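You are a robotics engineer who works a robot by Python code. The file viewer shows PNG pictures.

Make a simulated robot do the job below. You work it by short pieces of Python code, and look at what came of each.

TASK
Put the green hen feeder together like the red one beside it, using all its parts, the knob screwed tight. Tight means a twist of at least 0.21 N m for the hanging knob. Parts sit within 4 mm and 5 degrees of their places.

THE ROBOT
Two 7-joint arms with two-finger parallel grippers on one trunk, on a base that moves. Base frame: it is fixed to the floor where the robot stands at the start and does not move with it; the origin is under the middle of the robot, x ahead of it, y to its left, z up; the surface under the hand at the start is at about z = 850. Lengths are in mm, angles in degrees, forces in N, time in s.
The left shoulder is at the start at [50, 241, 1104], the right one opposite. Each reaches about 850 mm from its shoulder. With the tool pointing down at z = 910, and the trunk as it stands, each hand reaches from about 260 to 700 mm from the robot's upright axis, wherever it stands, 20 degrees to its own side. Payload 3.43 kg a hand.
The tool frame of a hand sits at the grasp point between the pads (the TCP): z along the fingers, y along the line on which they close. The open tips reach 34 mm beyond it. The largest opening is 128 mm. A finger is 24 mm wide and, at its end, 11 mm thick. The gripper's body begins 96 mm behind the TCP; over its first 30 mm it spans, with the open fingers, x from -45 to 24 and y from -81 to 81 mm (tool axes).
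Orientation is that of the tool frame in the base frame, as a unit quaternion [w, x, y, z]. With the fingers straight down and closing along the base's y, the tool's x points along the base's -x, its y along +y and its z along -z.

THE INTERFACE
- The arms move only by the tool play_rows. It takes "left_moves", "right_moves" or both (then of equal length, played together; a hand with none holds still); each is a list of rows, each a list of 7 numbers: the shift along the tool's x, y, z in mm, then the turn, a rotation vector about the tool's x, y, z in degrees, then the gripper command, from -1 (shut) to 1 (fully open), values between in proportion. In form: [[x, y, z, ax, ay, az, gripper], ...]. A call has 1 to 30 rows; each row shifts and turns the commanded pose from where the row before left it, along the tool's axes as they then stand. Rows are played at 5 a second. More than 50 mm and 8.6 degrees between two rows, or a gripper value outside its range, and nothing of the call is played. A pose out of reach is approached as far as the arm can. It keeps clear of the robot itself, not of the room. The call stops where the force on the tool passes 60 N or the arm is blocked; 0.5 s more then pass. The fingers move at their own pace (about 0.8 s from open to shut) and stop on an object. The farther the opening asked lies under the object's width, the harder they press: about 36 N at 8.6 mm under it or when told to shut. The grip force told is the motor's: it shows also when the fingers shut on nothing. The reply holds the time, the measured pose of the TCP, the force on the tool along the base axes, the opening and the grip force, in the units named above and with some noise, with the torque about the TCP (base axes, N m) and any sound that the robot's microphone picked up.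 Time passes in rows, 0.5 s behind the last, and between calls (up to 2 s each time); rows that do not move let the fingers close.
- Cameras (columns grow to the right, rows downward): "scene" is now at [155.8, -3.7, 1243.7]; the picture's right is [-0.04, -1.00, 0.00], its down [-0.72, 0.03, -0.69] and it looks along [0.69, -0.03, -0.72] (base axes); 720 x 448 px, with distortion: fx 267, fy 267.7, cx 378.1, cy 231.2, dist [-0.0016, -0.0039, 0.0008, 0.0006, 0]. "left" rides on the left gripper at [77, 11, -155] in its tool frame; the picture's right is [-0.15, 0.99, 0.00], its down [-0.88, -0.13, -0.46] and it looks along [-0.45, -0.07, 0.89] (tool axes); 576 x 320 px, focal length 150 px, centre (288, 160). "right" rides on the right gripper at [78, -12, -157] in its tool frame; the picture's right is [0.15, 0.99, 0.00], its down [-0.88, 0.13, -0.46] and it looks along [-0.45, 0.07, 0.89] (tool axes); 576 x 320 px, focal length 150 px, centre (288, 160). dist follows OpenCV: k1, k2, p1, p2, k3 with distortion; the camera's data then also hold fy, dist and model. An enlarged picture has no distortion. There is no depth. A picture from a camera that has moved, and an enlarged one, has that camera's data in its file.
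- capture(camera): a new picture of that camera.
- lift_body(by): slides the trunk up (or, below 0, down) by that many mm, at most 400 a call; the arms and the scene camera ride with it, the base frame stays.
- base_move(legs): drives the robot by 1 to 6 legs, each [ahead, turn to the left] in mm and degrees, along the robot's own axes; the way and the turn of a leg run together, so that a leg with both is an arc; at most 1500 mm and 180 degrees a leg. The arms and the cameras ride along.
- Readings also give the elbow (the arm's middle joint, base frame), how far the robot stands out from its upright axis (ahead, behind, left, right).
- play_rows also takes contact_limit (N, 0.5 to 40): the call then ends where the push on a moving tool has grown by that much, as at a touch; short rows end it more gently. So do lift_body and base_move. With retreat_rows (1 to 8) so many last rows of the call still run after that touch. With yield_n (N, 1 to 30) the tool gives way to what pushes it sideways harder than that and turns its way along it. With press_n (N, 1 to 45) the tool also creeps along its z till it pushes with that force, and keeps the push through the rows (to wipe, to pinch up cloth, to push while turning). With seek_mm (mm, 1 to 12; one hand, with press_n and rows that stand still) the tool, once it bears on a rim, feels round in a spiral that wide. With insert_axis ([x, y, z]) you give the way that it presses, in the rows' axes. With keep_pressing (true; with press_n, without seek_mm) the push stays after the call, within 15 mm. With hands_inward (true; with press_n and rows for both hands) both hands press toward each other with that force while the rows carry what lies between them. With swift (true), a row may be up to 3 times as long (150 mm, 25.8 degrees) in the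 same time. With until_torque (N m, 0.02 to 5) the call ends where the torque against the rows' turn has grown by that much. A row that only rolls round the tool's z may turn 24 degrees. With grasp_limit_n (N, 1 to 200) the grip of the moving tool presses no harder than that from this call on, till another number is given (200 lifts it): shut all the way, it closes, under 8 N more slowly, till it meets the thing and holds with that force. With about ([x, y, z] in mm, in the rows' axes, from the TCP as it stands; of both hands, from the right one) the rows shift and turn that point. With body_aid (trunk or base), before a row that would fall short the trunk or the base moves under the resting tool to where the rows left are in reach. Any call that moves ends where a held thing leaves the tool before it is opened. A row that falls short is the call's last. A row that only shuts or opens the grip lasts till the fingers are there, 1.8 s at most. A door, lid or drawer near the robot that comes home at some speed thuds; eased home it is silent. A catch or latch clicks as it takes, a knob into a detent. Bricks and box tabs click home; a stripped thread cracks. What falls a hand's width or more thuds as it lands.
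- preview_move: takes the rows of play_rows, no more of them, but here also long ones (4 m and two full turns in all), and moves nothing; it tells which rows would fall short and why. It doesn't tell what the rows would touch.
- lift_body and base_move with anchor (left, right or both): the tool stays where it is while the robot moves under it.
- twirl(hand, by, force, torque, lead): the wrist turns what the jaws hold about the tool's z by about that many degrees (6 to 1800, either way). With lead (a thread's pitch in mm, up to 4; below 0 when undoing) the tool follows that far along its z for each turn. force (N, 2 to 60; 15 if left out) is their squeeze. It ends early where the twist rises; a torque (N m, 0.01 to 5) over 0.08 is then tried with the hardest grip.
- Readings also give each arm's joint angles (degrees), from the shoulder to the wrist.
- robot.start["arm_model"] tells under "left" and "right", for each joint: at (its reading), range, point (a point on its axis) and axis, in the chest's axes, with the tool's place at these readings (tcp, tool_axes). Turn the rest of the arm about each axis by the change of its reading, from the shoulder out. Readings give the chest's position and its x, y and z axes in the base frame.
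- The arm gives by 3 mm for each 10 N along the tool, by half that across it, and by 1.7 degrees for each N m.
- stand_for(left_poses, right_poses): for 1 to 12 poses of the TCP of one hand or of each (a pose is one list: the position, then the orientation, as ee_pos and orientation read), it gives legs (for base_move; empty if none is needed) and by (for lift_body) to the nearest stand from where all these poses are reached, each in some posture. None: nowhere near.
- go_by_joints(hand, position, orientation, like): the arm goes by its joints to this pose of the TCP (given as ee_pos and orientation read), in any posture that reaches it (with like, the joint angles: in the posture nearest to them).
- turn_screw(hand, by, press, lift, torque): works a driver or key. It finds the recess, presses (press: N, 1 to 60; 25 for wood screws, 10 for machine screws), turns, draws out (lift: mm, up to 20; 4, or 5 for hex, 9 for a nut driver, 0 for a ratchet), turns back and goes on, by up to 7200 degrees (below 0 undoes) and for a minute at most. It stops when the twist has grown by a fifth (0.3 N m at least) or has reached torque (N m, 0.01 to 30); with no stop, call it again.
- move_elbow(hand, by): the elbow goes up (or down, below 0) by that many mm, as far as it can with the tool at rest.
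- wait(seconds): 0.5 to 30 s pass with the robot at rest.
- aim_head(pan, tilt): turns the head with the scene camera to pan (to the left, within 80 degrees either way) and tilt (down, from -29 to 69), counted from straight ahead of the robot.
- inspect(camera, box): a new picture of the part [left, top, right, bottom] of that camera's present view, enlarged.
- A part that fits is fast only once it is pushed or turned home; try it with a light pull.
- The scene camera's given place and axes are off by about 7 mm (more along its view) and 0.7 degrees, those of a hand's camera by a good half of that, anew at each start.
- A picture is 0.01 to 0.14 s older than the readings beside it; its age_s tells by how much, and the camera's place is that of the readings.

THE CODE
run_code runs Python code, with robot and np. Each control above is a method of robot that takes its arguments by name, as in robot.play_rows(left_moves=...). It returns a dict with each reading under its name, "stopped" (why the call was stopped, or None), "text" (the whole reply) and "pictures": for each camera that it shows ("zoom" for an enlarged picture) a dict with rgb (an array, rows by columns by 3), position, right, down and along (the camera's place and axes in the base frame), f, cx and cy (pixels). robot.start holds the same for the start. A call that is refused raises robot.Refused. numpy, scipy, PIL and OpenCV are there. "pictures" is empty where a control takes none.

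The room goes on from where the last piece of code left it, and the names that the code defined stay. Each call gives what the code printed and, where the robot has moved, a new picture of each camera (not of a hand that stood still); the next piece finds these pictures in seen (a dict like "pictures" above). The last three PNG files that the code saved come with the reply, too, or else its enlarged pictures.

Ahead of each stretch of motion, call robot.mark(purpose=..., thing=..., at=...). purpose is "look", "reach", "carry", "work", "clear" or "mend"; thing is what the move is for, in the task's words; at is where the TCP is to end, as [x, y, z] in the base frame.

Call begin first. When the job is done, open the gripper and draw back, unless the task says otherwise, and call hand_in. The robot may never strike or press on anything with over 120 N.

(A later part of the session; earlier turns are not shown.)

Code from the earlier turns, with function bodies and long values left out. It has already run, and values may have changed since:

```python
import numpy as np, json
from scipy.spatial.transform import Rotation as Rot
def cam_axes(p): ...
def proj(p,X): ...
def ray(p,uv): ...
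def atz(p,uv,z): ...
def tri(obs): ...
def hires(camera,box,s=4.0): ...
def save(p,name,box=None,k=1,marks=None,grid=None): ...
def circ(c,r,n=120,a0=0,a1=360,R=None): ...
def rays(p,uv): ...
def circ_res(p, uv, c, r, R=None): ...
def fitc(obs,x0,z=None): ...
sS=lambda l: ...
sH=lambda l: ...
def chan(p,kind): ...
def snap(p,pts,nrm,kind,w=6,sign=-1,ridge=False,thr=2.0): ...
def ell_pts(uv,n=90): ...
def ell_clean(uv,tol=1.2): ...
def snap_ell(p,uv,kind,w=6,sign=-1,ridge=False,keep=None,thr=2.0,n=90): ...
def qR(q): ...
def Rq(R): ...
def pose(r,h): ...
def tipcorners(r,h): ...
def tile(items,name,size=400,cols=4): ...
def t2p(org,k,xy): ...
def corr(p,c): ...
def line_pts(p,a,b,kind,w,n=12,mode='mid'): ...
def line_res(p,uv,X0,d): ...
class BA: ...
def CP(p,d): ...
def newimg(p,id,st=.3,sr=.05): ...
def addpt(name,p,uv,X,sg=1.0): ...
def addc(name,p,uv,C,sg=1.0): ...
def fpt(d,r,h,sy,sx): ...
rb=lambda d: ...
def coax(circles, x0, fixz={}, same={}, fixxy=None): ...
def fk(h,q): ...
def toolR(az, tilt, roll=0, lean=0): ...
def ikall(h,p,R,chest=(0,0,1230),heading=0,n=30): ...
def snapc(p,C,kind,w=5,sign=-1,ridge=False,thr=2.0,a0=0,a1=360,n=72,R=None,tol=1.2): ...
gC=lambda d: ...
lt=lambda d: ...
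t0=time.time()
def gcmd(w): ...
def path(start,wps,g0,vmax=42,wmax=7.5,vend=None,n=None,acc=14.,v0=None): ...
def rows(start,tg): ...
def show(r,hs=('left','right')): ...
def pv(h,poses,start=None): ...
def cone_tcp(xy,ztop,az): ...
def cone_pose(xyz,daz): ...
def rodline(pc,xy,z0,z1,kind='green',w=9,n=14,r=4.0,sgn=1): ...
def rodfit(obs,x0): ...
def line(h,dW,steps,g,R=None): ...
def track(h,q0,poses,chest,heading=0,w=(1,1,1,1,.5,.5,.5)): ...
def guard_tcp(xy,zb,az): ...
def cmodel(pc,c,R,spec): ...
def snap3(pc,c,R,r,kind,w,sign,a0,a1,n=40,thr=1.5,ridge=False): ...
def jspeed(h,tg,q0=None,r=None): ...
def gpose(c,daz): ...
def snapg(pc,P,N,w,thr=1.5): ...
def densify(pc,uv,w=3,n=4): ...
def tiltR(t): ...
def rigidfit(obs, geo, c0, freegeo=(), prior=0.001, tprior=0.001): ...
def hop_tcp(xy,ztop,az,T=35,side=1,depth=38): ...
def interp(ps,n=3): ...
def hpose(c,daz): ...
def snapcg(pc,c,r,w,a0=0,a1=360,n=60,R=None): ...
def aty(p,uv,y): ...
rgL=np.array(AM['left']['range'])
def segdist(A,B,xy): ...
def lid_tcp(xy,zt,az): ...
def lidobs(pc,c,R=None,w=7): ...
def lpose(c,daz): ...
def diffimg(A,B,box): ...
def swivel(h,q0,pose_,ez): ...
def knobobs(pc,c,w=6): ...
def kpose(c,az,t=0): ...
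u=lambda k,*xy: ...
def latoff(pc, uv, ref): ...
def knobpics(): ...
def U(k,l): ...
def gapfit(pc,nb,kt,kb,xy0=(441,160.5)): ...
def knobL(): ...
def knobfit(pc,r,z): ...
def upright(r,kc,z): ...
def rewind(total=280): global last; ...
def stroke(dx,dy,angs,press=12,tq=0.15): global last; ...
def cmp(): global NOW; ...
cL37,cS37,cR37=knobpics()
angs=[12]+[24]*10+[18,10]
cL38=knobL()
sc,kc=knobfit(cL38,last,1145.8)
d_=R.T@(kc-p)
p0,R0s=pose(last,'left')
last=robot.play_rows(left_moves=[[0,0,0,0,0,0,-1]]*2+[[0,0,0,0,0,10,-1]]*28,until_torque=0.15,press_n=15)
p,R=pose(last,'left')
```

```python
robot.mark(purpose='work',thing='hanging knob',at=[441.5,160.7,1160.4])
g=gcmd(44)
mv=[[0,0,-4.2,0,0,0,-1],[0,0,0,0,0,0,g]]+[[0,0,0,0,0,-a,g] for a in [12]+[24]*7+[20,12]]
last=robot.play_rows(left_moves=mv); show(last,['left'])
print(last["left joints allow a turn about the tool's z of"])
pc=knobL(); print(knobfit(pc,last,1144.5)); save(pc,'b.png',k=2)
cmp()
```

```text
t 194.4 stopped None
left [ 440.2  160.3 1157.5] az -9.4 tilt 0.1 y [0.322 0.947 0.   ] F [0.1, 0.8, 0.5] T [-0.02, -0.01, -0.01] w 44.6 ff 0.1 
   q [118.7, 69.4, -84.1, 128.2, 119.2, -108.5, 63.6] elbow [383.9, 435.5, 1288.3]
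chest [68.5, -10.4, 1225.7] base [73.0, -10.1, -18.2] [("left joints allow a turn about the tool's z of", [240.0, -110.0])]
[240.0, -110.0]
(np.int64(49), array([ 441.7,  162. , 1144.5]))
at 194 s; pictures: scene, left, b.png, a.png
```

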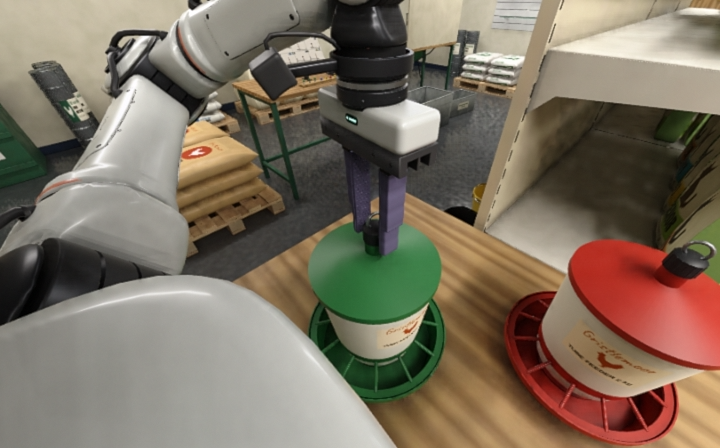

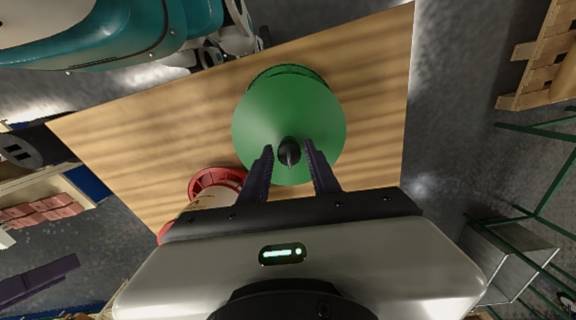

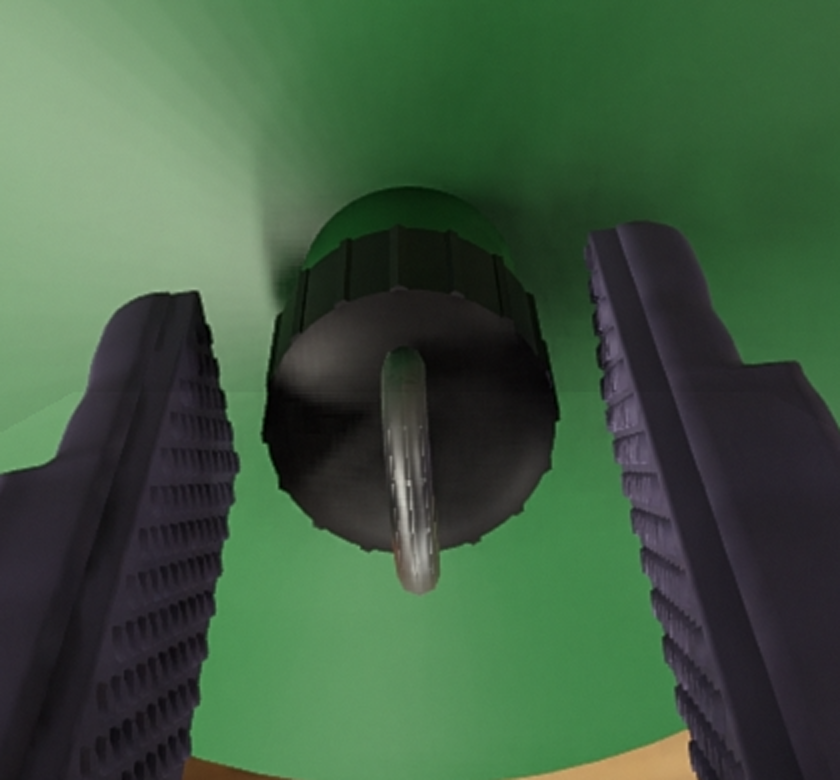

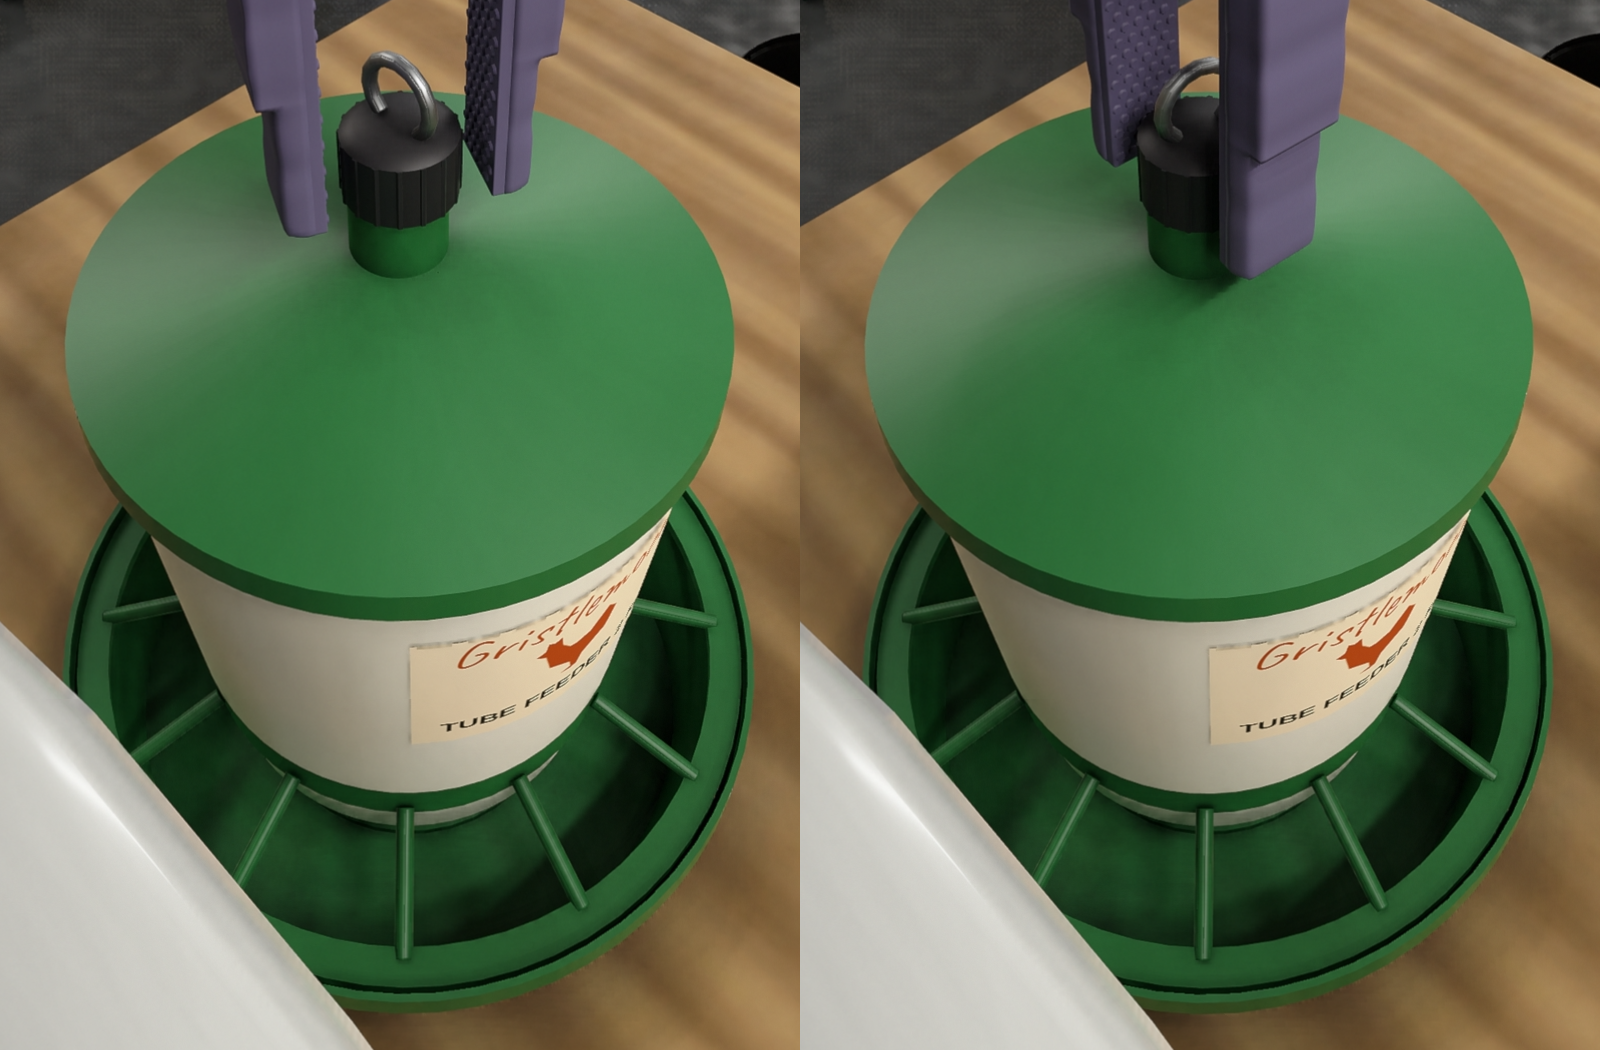

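```python
mv=line('left',[1.1,1.2,2.5],[1],gcmd(40))+[[0,0,0,0,0,0,-1]]
last=robot.play_rows(left_moves=mv); show(last,['left'])
F=np.array(last['left_contact_force'])
if np.linalg.norm(F[:2])<5:
    R0=pose(last,'left')[1]
    last=robot.play_rows(left_moves=[[0,0,0,0,0,0,-1]]*2+[[0,0,0,0,0,4,-1]]*28,press_n=15,until_torque=0.26); show(last,['left'])
    print('turned',np.degrees(Rot.from_matrix(R0.T@pose(last,'left')[1]).as_rotvec()))
    print(last['text'][:600])
cmp()
```

```text
t 195.2 stopped None
left [ 442.7  162.7 1160. ] az 0.0 tilt 0.0 y [0.32  0.948 0.   ] F [-1.1, -0.3, -0.2] T [0.0, -0.04, 0.05] w 31.2 ff 35.9 
   q [118.7, 69.5, -84.0, 127.8, 119.3, -108.9, 63.3] elbow [382.6, 439.5, 1288.1]
chest [68.3, -10.3, 1225.7] base [73.0, -10.1, -18.2] [("left joints allow a turn about the tool's z of", [230.0, -110.0])]
t 200.2 stopped stopped in row 11 (left hand): the torque grew by the amount asked; the commanded pose is now the measured one
left [ 443.5  162.9 1160.3] az -24.6 tilt 0.2 y [0.758 0.652 0.002] F [1.1, 0.0, 0.0] T [-0.01, 0.01, 0.02] w 31.2 ff 36.5 
   q [114.9, 69.5, -79.6, 127.8, 118.7, -110.1, 33.2] elbow [388.7, 435.8, 1282.0]
chest [68.8, -10.3, 1225.4] base [73.1, -10.1, -18.2] [("left joints allow a turn about the tool's z of", [200.0, -140.0]), ('stopped in row 11 (left hand)', 'the torque grew by the amount asked; the commanded pose is now the measured one')]
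turned [-0.  -0.2 30.6]
t: 200.2
left_ee_pos: [443.5, 162.9, 1160.3]
left_orientation: [0.002, 0.417, 0.909, 0.0]
left_contact_force: [1.1, 0.0, 0.0]
left_torque: [-0.01, 0.01, 0.02]
left_grip_width: 31.2
left_finger_force: 36.5
left_joint angles: [114.9, 69.5, -79.6, 127.8, 118.7, -110.1, 33.2]
left_elbow: [388.7, 435.8, 1282.0]
right_ee_pos: [422.2, -241.0, 1213.8]
right_orientation: [0.241, -0.082, 0.967, 0.02]
right_contact_force: [-0.1, 0.3, -0.5]
right_torque: [-0.03, 0.02, -0.01]
right_grip_width: 50.1
right_finger_force: 0.1
right_joint angles: [126.8, 45.1, -89.3, 121.3, -75.4, 81.0, -128.6]
right_elbow: [15
at 200 s; pictures: scene, left, a.png
```

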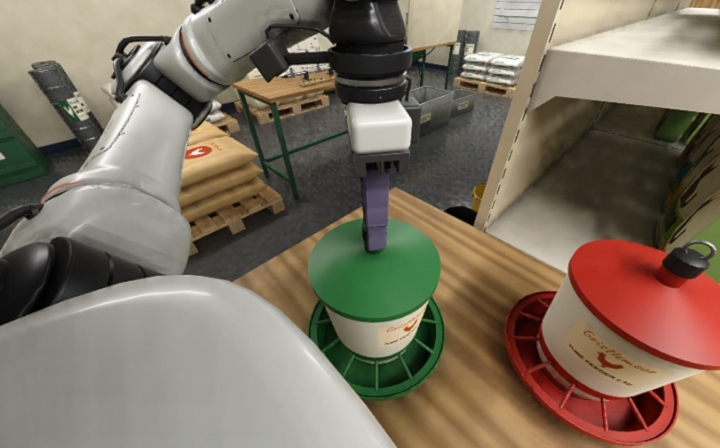

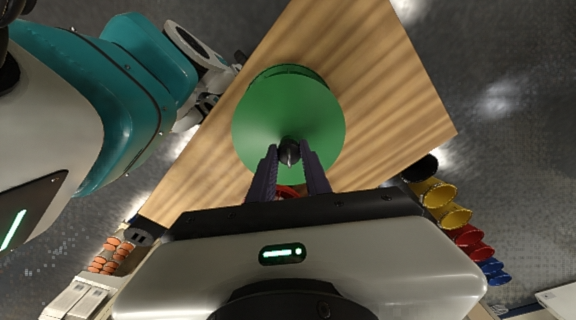

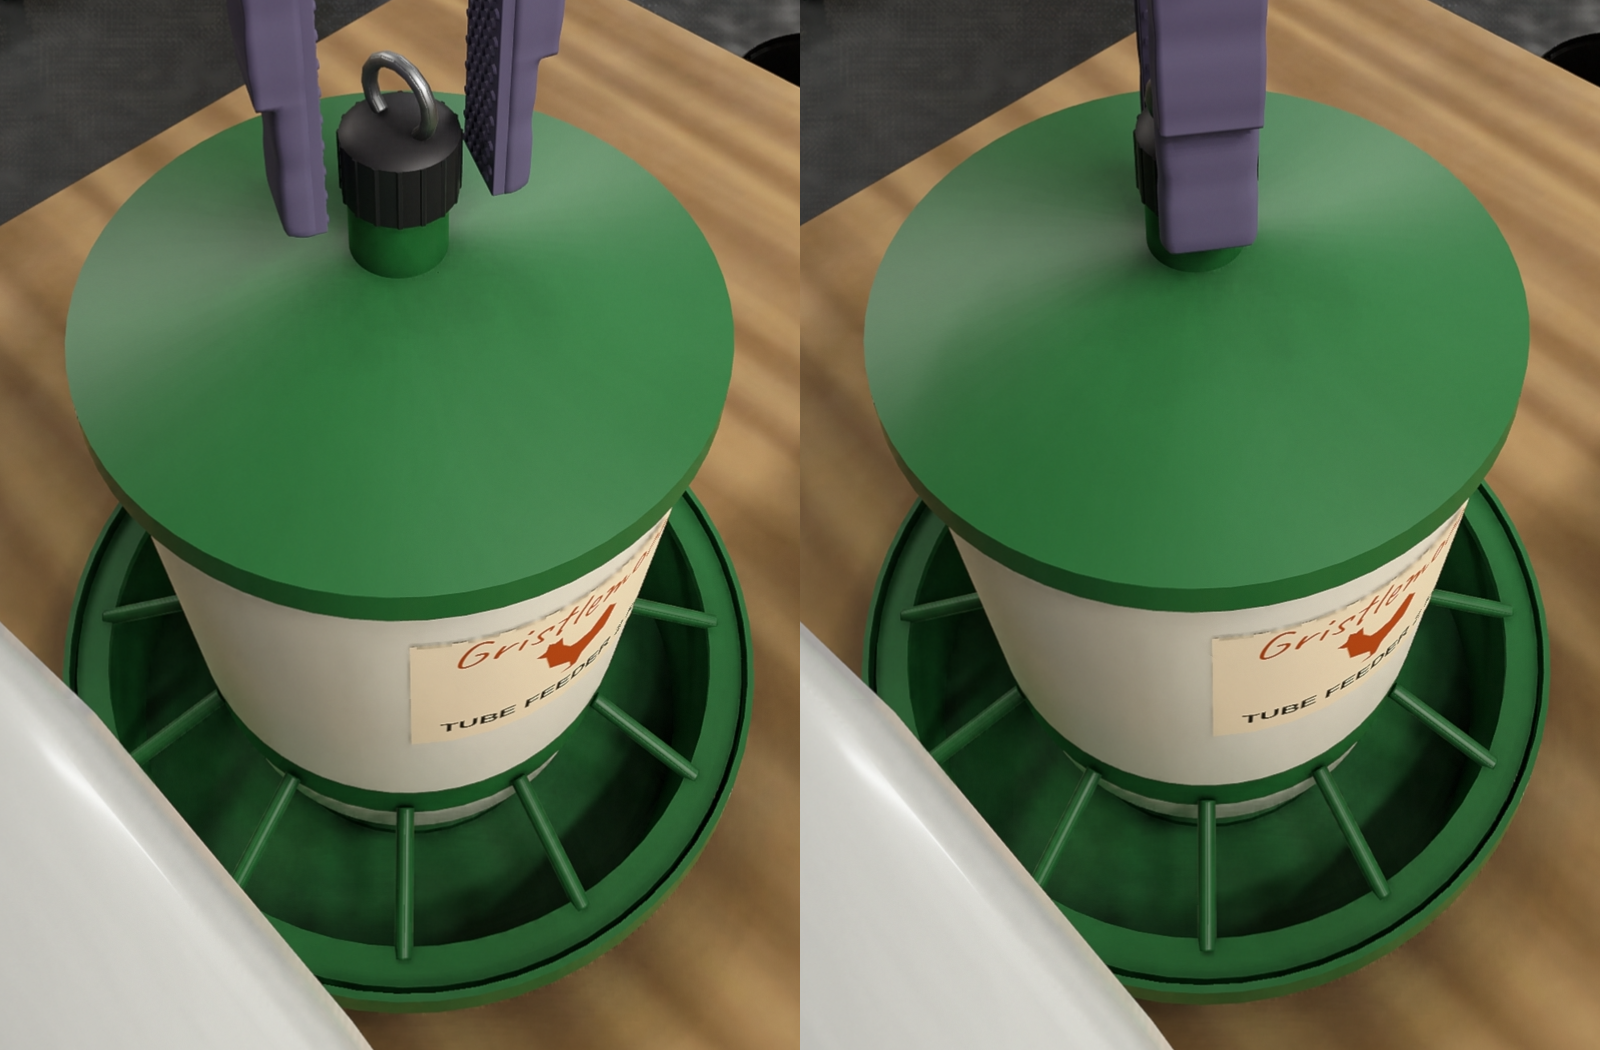

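```python
R0=pose(last,'left')[1]
last=robot.play_rows(left_moves=[[0,0,0,0,0,0,-1]]+[[0,0,0,0,0,2,-1]]*4+[[0,0,0,0,0,0,-1]]*3,press_n=15,until_torque=0.45); show(last,['left'])
print('turned',np.degrees(Rot.from_matrix(R0.T@pose(last,'left')[1]).as_rotvec()))
print(last['text'])
cmp()
```

```text
t 202.8 stopped None
left [ 443.5  162.9 1160.3] az -28.2 tilt 0.2 y [0.834 0.552 0.002] F [1.8, 2.0, 15.2] T [0.03, 0.23, 0.23] w 31.2 ff 36.2 
   q [113.9, 69.5, -78.5, 127.9, 118.4, -110.3, 26.1] elbow [389.8, 436.4, 1280.0]
chest [68.1, -10.3, 1225.8] base [73.0, -10.1, -18.2] [('left_mean force', [2.67, 2.75, 14.84]), ('right_mean force', [-0.33, 0.06, -0.28]), ("left joints allow a turn about the tool's z of", [200.0, -150.0])]
turned [ 0.  -0.   7.2]
t: 202.8
left_ee_pos: [443.5, 162.9, 1160.3]
left_orientation: [0.002, 0.473, 0.881, 0.0]
left_contact_force: [1.8, 2.0, 15.2]
left_mean force: [2.67, 2.75, 14.84]
left_torque: [0.03, 0.23, 0.23]
left_grip_width: 31.2
left_finger_force: 36.2
left_joint angles: [113.9, 69.5, -78.5, 127.9, 118.4, -110.3, 26.1]
left_elbow: [389.8, 436.4, 1280.0]
right_ee_pos: [421.5, -240.9, 1213.8]
right_orientation: [0.241, -0.083, 0.967, 0.021]
right_contact_force: [-1.1, 0.1, 0.9]
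right_mean force: [-0.33, 0.06, -0.28]
right_torque: [0.0, -0.01, -0.01]
right_grip_width: 50.1
right_finger_force: 0.0
right_joint angles: [126.7, 45.1, -89.3, 121.4, -75.4, 81.0, -128.6]
right_elbow: [155.2, -508.1, 1368.1]
left joints allow a turn about the tool's z of: [200.0, -150.0]
trunk travel left (down, up): [-397.0, 4.0]
robot x, y, heading: [73.0, -10.1, -18.2]
stands out: [444.0, 280.0, 588.0, 505.0]
chest position: [68.1, -10.3, 1225.8]
chest axes: [[0.9502, -0.3116, 0.0005], [0.3116, 0.9502, 0.0002], [-0.0005, -0.0001, 1.0]]
head pan, tilt: [50.1, 42.1]
at 203 s; pictures: scene, left, a.png
```

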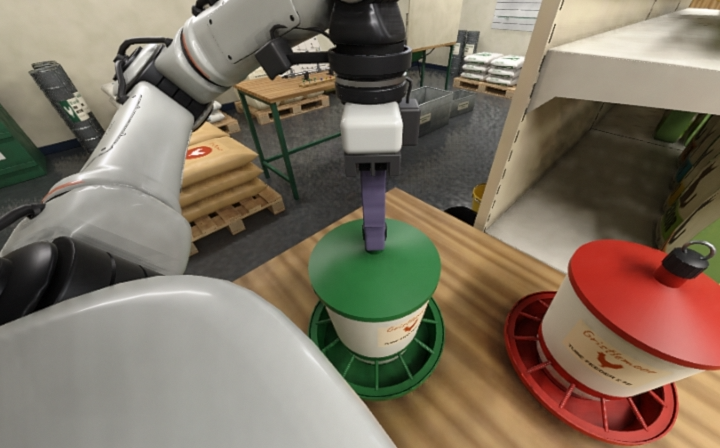

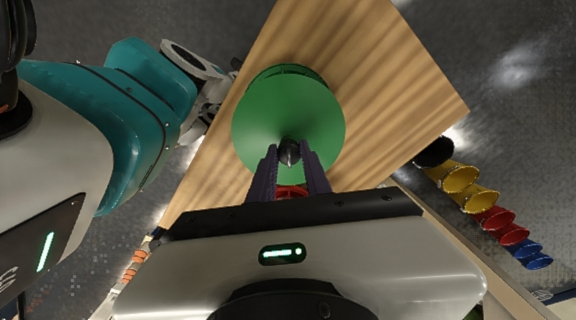

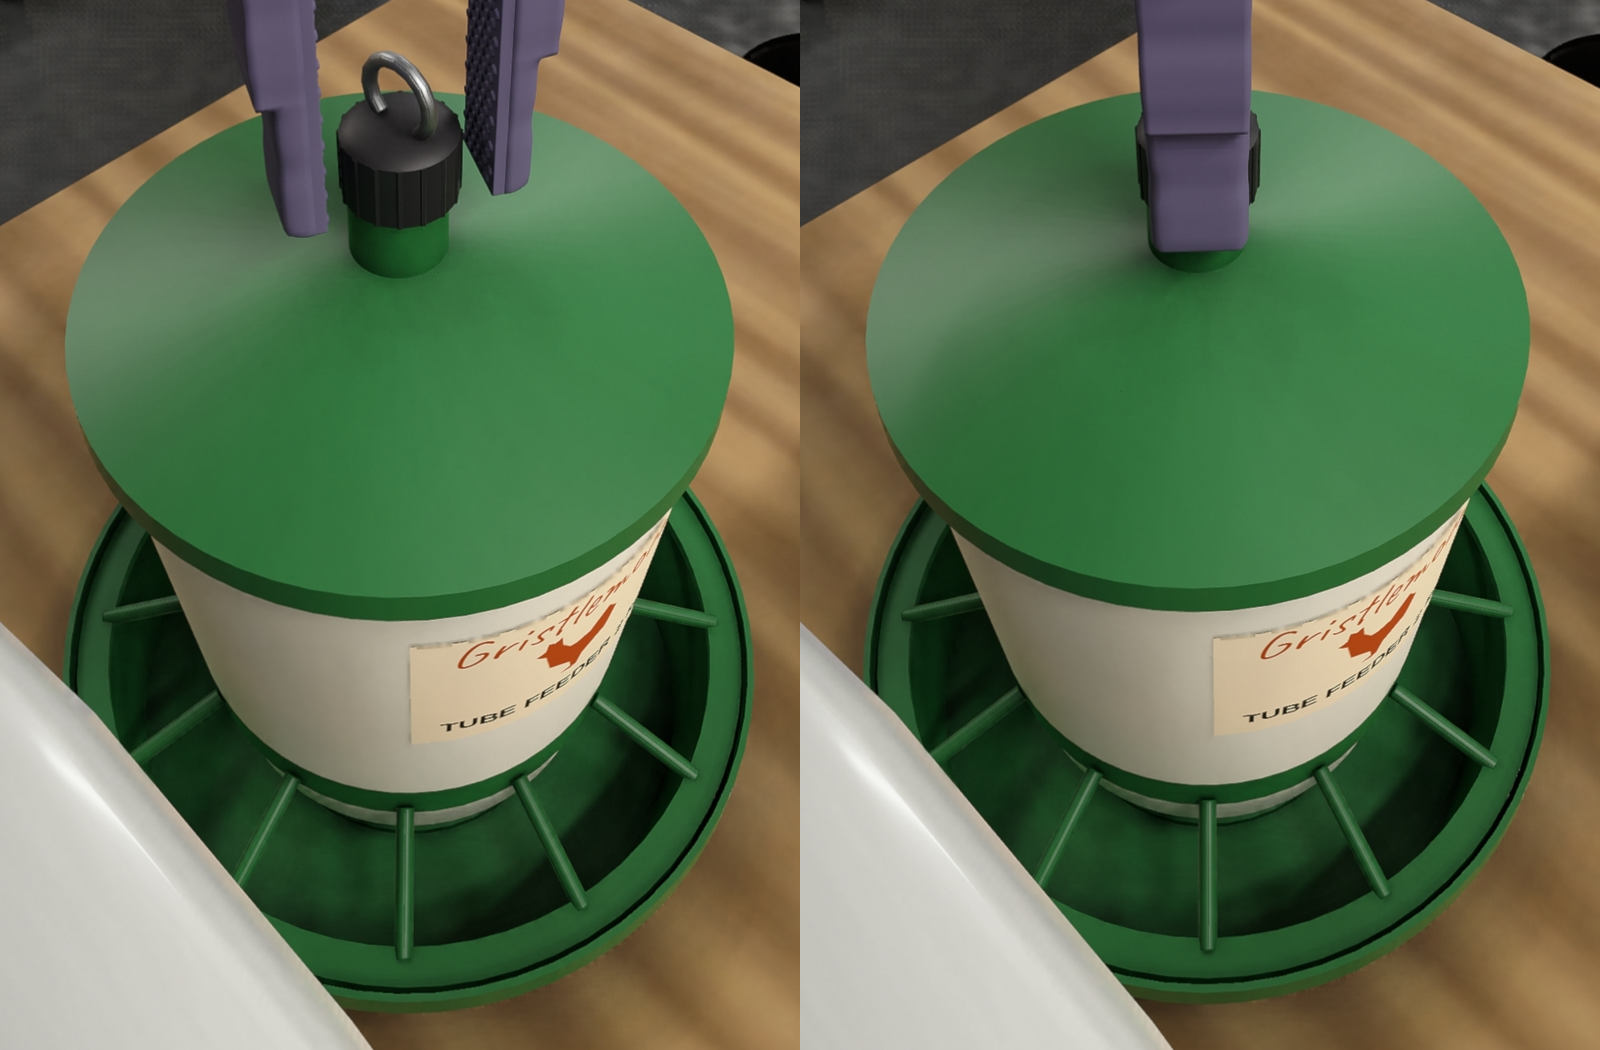

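```python
def tz(n=6):
    T=[]
    for i in range(n):
        r=robot.capture(camera='left'); T.append(r['left_torque']+r['left_contact_force'])
    T=np.array(T); print(T[:,2],'mean',np.round(T.mean(0),3),'t',r['t']); return T[:,2].mean()
t0=tz()
R0=pose(last,'left')[1]
if t0<0.28:
    last=robot.play_rows(left_moves=[[0,0,0,0,0,3,-1]]*7+[[0,0,0,0,0,0,-1]]*2,press_n=15,until_torque=0.25); show(last,['left'])
    print('turned',np.degrees(Rot.from_matrix(R0.T@pose(last,'left')[1]).as_rotvec()))
    tz()
cmp()
```

```text
Traceback (most recent call last):
  File "code86", line 6, in <module>
    t0=tz()
  File "code86", line 4, in tz
    r=robot.capture(camera='left'); T.append(r['left_torque']+r['left_contact_force'])
                                             ~^^^^^^^^^^^^^^^
KeyError: 'left_torque'
at 203 s; pictures: none, as the robot has not moved
```

```python
R0=pose(last,'left')[1]
last=robot.play_rows(left_moves=[[0,0,0,0,0,3,-1]]*7+[[0,0,0,0,0,0,-1]]*2,press_n=15,until_torque=0.3); show(last,['left'])
print('turned',np.degrees(Rot.from_matrix(R0.T@pose(last,'left')[1]).as_rotvec()))
print([l for l in last['text'].split('\n') if 'sound' in l or 'heard' in l or 'stop' in l])
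cmp()
```

```text
t 206.1 stopped None
left [ 443.5  162.6 1160.2] az -24.7 tilt 0.5 y [0.976 0.216 0.007] F [0.9, 1.9, 16.8] T [-0.11, 0.01, 0.29] w 31.2 ff 36.0 
   q [111.3, 69.4, -75.8, 127.8, 118.2, -111.0, 5.3] elbow [392.0, 435.8, 1275.8]
chest [68.5, -10.7, 1227.2] base [73.0, -10.1, -18.2] [('left_mean force', [-0.2, 2.27, 14.59]), ('right_mean force', [-0.18, 0.02, -0.11]), ("left joints allow a turn about the tool's z of", [180.0, -170.0])]
turned [-0.2 -0.2 21. ]
[]
at 206 s; pictures: scene, left, a.png
```

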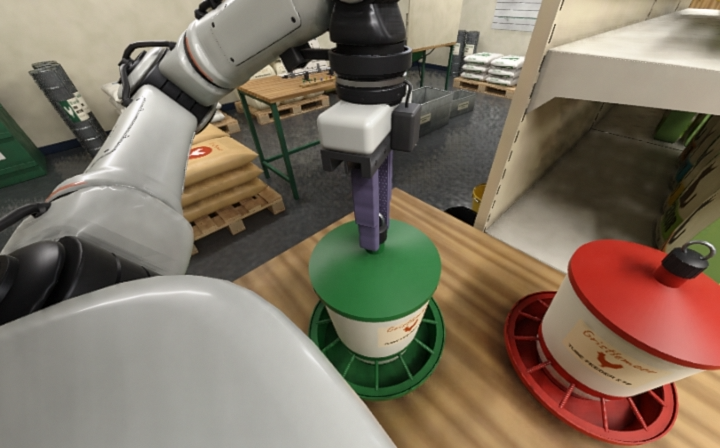

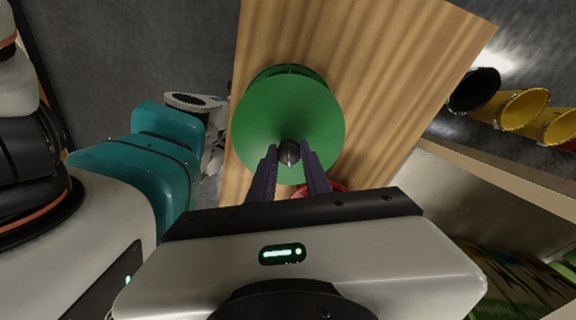

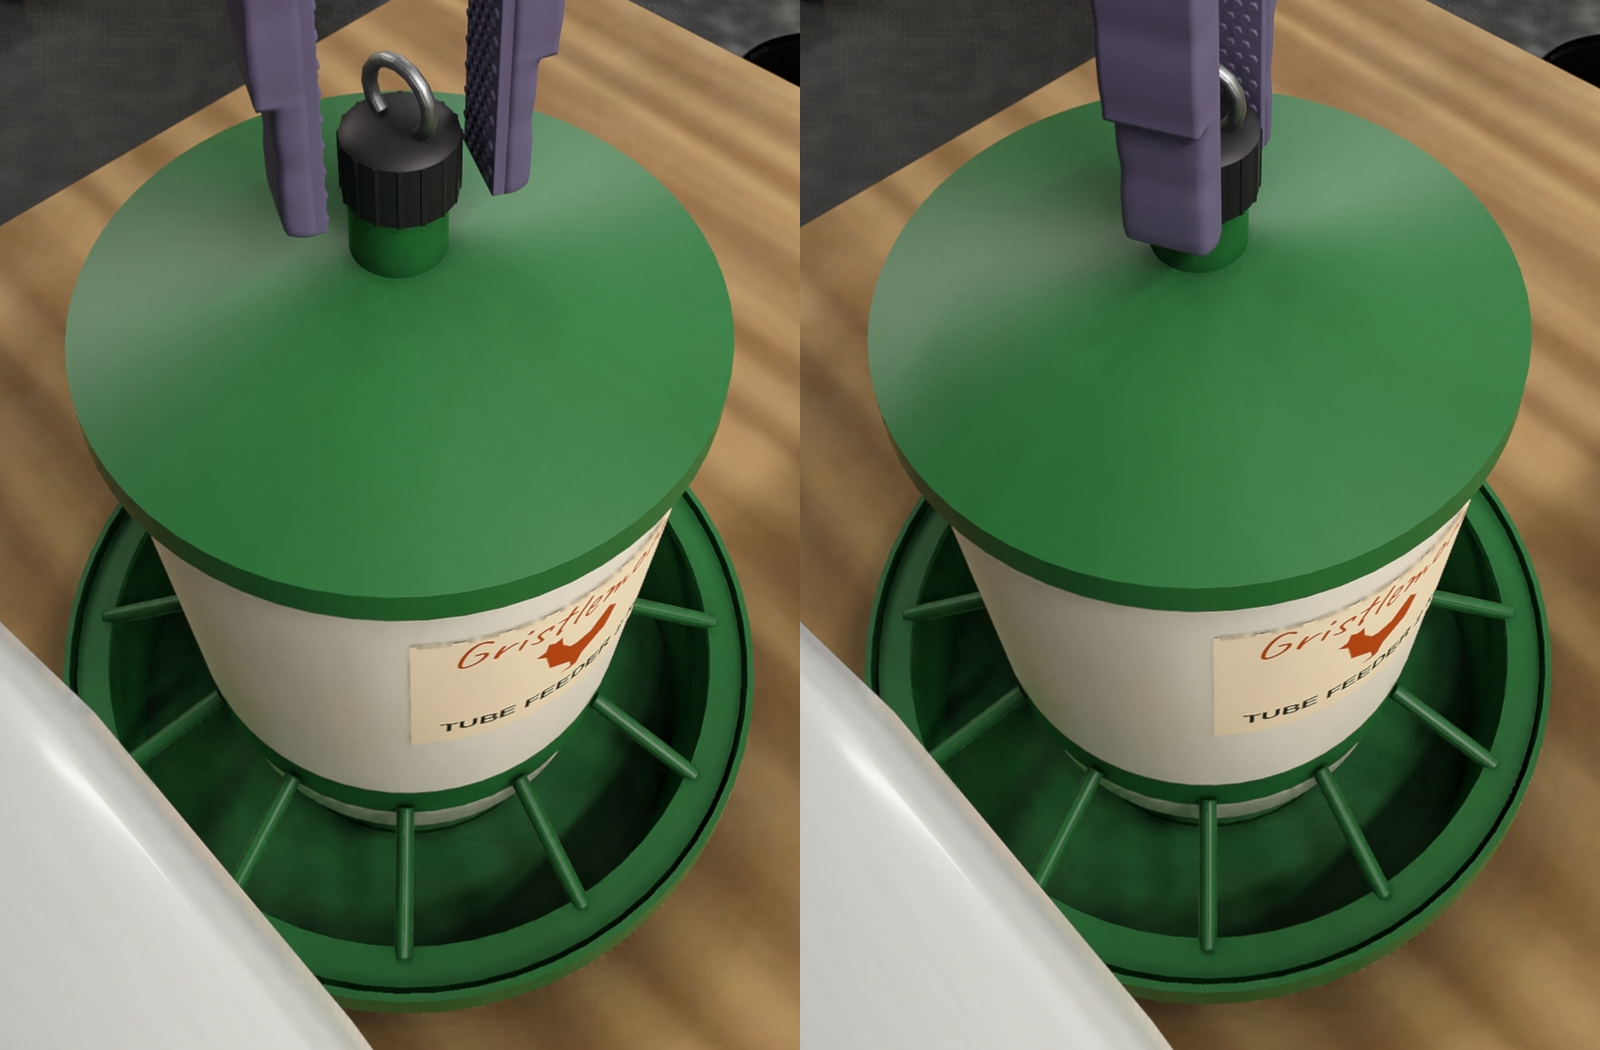

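```python
T=[]
for i in range(2):
    r=robot.wait(seconds=0.5); T.append(r['left_torque']+r['left_contact_force'])
print(np.array(T)); last=r
p,R=pose(last,'left'); print(p,R[:,0])
xo=R[:,0].copy(); xo[2]=0; xo/=np.linalg.norm(xo)
def tilt_about(axis,a): return Rot.from_rotvec(np.radians(a)*np.array(axis,float)/np.linalg.norm(axis)).as_matrix()
for az in (-20,0,-45):
    ax=[np.sin(np.radians(az)),-np.cos(np.radians(az)),0]   # tips swing toward heading az
    wps=[(p+[0,0,22]+xo*8,R,gcmd(64)),(p+[0,0,48]+xo*50,tilt_about(ax,6)@R,gcmd(70)),(np.array([425,350,1230.]),tilt_about(ax,22)@R,gcmd(70))]
    tg=path((p,R),wps,gcmd(56))
    Q,E=jspeed('left',tg); print(az,len(tg),np.round(Q[-1]),np.round(Q[:,5].min()),np.round(np.abs(np.diff(Q,axis=0)).max(0)),E[-1], np.round(tg[-1][1][:,2],2))
    print(robot.preview_move(left_moves=rows((p,R),tg))['text'])
```

```text
[[-0.1  0.   0.2  0.4  2.2 17.7]
 [-0.1  0.   0.2  0.5  3.6 16.6]]
[ 443.5  162.6 1160.2] [-0.2  1.  -0. ]
-20 9 [ 126.  105.  -63.  124.  113. -124.  -33.] -124.0 [3. 8. 4. 2. 2. 3. 8.] [ 233.7  509.2 1198.3] [ 0.4 -0.1 -0.9]
left hand would fall short: row 4, 5, 6, 7, 8, 9 (row 4: joint 1, 6 at its end (1 is at the shoulder); short by 13.0 mm and 2.0 degrees; another posture of the arm reaches the last pose; with body_aid the robot looks for a place from which the rows are in reach)
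0 9 [ 126.  102.  -62.  128.  110. -128.  -31.] -128.0 [3. 7. 3. 3. 3. 4. 7.] [ 246.9  507.8 1207.8] [ 0.4 -0.  -0.9]
left hand would fall short: row 4, 5, 6, 7, 8, 9 (row 4: joint 1, 6 at its end (1 is at the shoulder); short by 14.0 mm and 2.0 degrees; another posture of the arm reaches the last pose; with body_aid the robot looks for a place from which the rows are in reach)
-45 9 [ 124.  106.  -64.  118.  118. -123.  -35.] -123.0 [3. 9. 3. 2. 2. 3. 8.] [ 228.7  509.6 1196.3] [ 0.3 -0.3 -0.9]
left hand would fall short: row 4, 5, 6, 7, 8, 9 (row 4: joint 1, 6 at its end (1 is at the shoulder); short by 14.0 mm and 2.0 degrees; another posture of the arm reaches the last pose; with body_aid the robot looks for a place from which the rows are in reach)
at 207 s; pictures: scene
```

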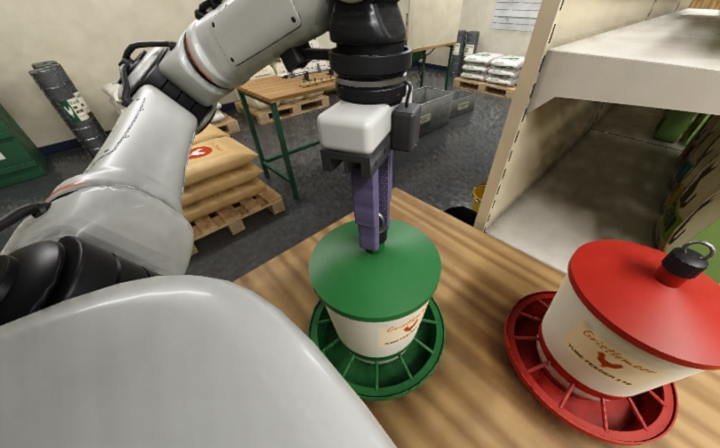

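```python
print(T)
print(last['text'][:400])
```

```text
[[-0.13, 0.02, 0.23, 0.4, 2.2, 17.7], [-0.06, 0.04, 0.18, 0.5, 3.6, 16.6]]
t: 207.2
left_ee_pos: [443.5, 162.6, 1160.2]
left_orientation: [0.003, 0.628, 0.778, 0.0]
left_contact_force: [0.5, 3.6, 16.6]
left_mean force: [0.1, 2.83, 17.11]
left_torque: [-0.06, 0.04, 0.18]
left_grip_width: 31.2
left_finger_force: 36.1
left_joint angles: [111.3, 69.4, -75.8, 127.8, 118.2, -111.0, 5.1]
left_elbow: [392.0, 435.8, 1275.8]
right_ee_pos: [421.0, -238.8, 1214.5]
right_orientation:
at 207 s; pictures: none, as the robot has not moved
```

```python
pc=knobL(); save(pc,'b.png',k=2)
p,R=pose(last,'left')
cands={}
for name,az,tl,end in [('a',-75,35,[440,310,1220]),('b',-60,35,[450,310,1215]),('c',-60,42,[420,300,1225]),('d',-80,30,[470,300,1210])]:
    ax=[np.sin(np.radians(az)),-np.cos(np.radians(az)),0]
    wps=[(p+[0,0,16]+xo*10,tilt_about(ax,4)@R,gcmd(64)),(p+[0,0,38]+xo*55,tilt_about(ax,16)@R,gcmd(70)),(np.array(end,float),tilt_about(ax,tl)@R,gcmd(70))]
    tg=path((p,R),wps,gcmd(56)); cands[name]=tg
    Q,E=jspeed('left',tg); print(name,len(tg),np.round(Q[-1]),np.round(Q[:,5].min()),np.round(Q[:,3].max()),np.round(np.abs(np.diff(Q,axis=0)).max(0)),E[-1])
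    print(robot.preview_move(left_moves=rows((p,R),tg))['text'])
```

```text
a 9 [ 119.  109.  -71.  113.  129. -109.  -37.] -111.0 128.0 [2. 9. 2. 3. 3. 1. 8.] [ 211.3  510.8 1192.4]
every row is in reach
b 9 [ 120.  112.  -70.  119.  123. -105.  -39.] -111.0 130.0 [2. 9. 3. 3. 2. 1. 8.] [ 199.   510.2 1183.1]
every row is in reach
c 10 [ 124.  118.  -68.  123.  129. -103.  -37.] -111.0 130.0 [2. 9. 2. 2. 2. 1. 8.] [ 171.8  505.4 1159.8]
every row is in reach
d 9 [ 115.  102.  -73.  110.  125. -109.  -36.] -111.0 128.0 [2. 8. 2. 4. 3. 1. 8.] [ 244.7  508.5 1212.5]
every row is in reach
at 207 s; pictures: scene, b.png
```

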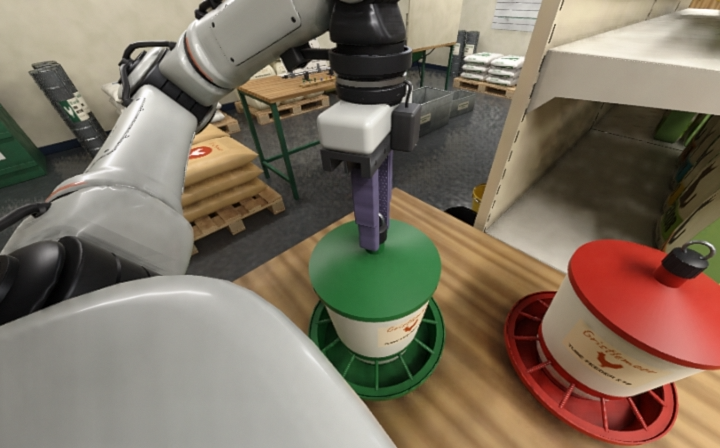

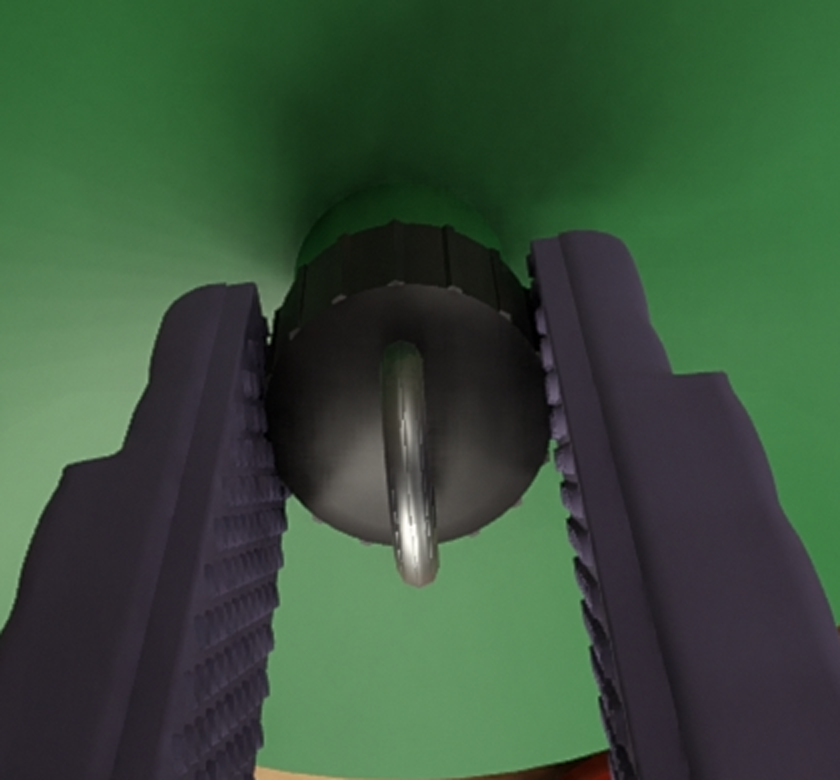

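```python
robot.mark(purpose='clear',thing='hanging knob',at=[450,310,1215])
mv=[[0,0,-5.3,0,0,0,-1],[0,0,0,0,0,0,gcmd(58)]]+rows((p,R),cands['b'])
last=robot.play_rows(left_moves=mv); show(last)
print([l for l in last['text'].split('\n') if 'sound' in l or 'heard' in l or 'stop' in l])
cmp()
```

```text
t 210.0 stopped None
left [ 451.2  310.9 1212.6] az -60.4 tilt 35.1 y [0.952 0.251 0.177] F [-0.9, 0.4, -0.3] T [0.01, 0.02, -0.01] w 70.1 ff 0.0 
   q [122.6, 112.6, -72.8, 119.2, 122.8, -105.4, -39.3] elbow [198.1, 509.3, 1184.0]
right [ 421.3 -239.7 1214.1] az 9.9 tilt 28.0 y [-0.171  0.985  0.001] F [-0.3, 0.2, 0.1] T [-0.02, 0.0, -0.01] w 50.1 ff 0.1 
   q [126.2, 45.3, -89.7, 122.2, -76.2, 80.4, -128.1] elbow [156.9, -511.0, 1370.8]
chest [69.8, -9.9, 1232.1] base [73.0, -10.1, -18.2] [("left joints allow a turn about the tool's z of", [140.0, -250.0])]
[]
at 210 s; pictures: scene, left, a.png
```

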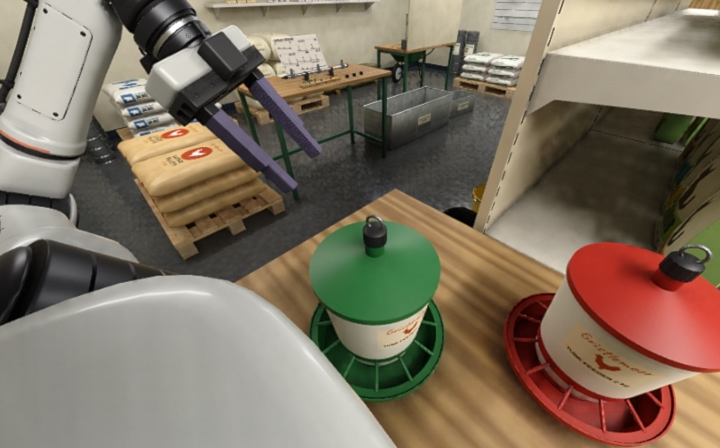

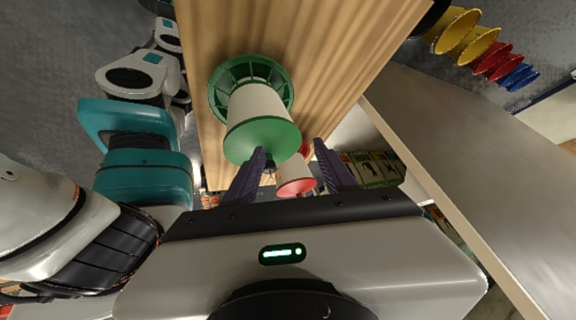

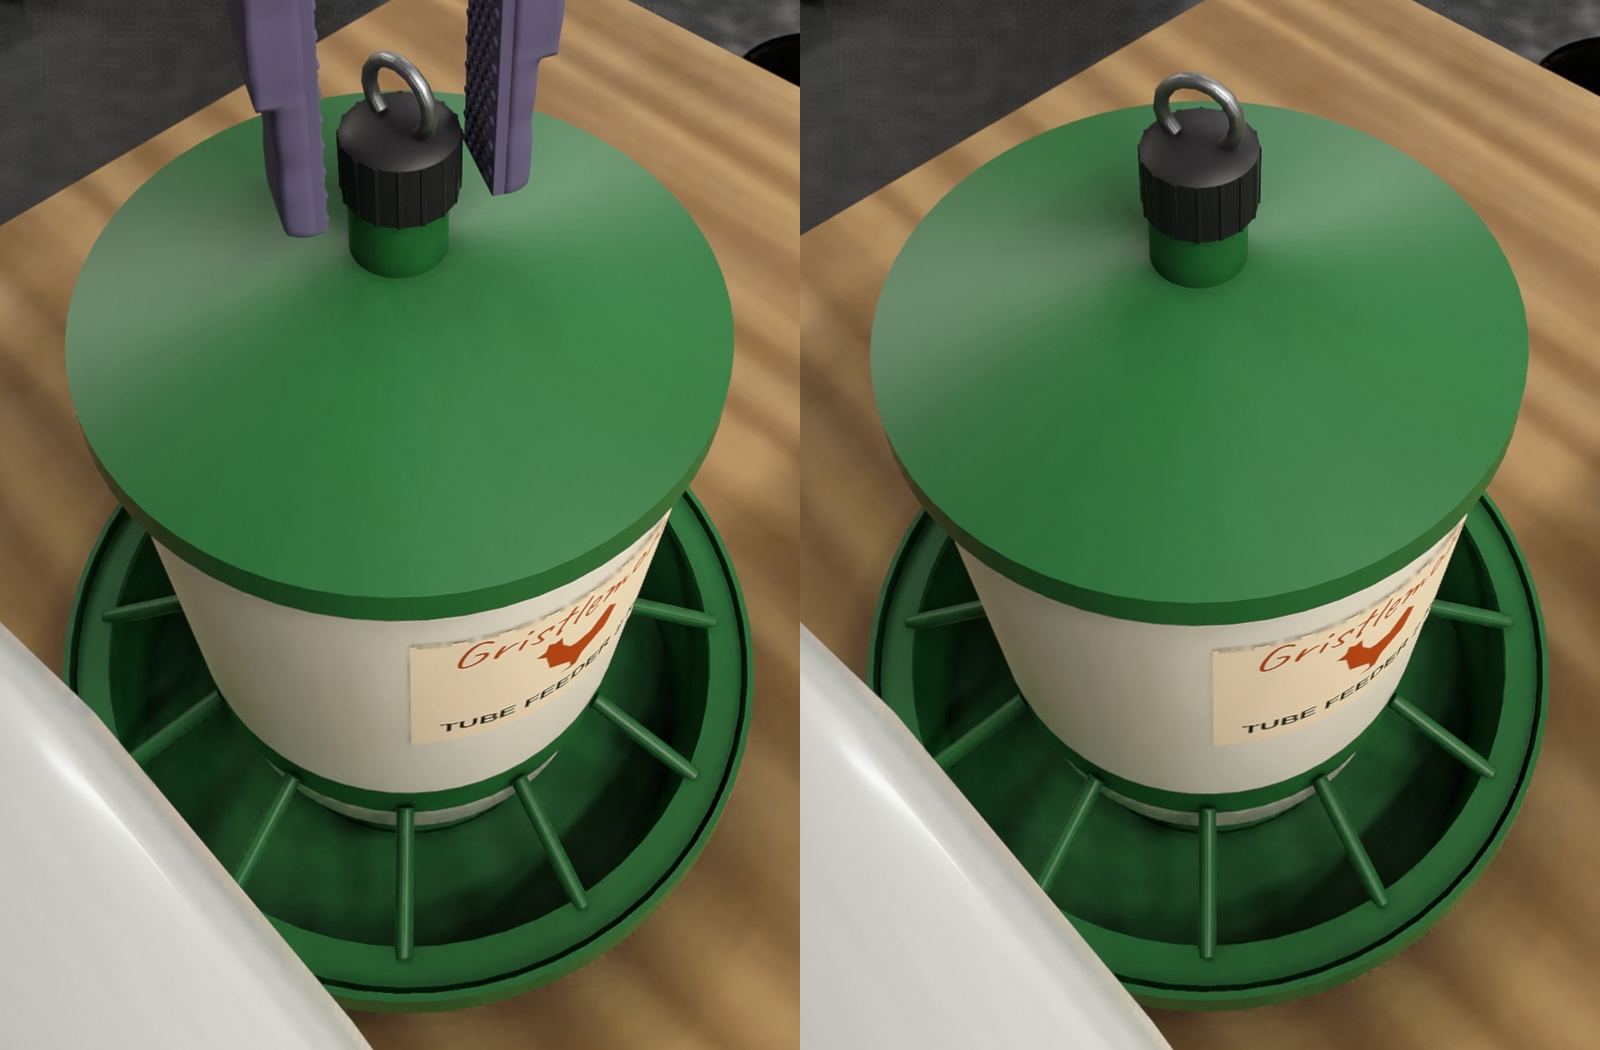

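```python
S=hires('scene',[290,190,720,448],3); save(S,'a.png')
L=hires('left',[190,40,340,210],6); save(np.ascontiguousarray(L['rgb'][::-1,::-1]),'b.png')
r=robot.capture(camera='right'); save(r['pictures']['right']['rgb'],'c.png',k=2)
```

```text
at 210 s; pictures: a.png, b.png, c.png
```

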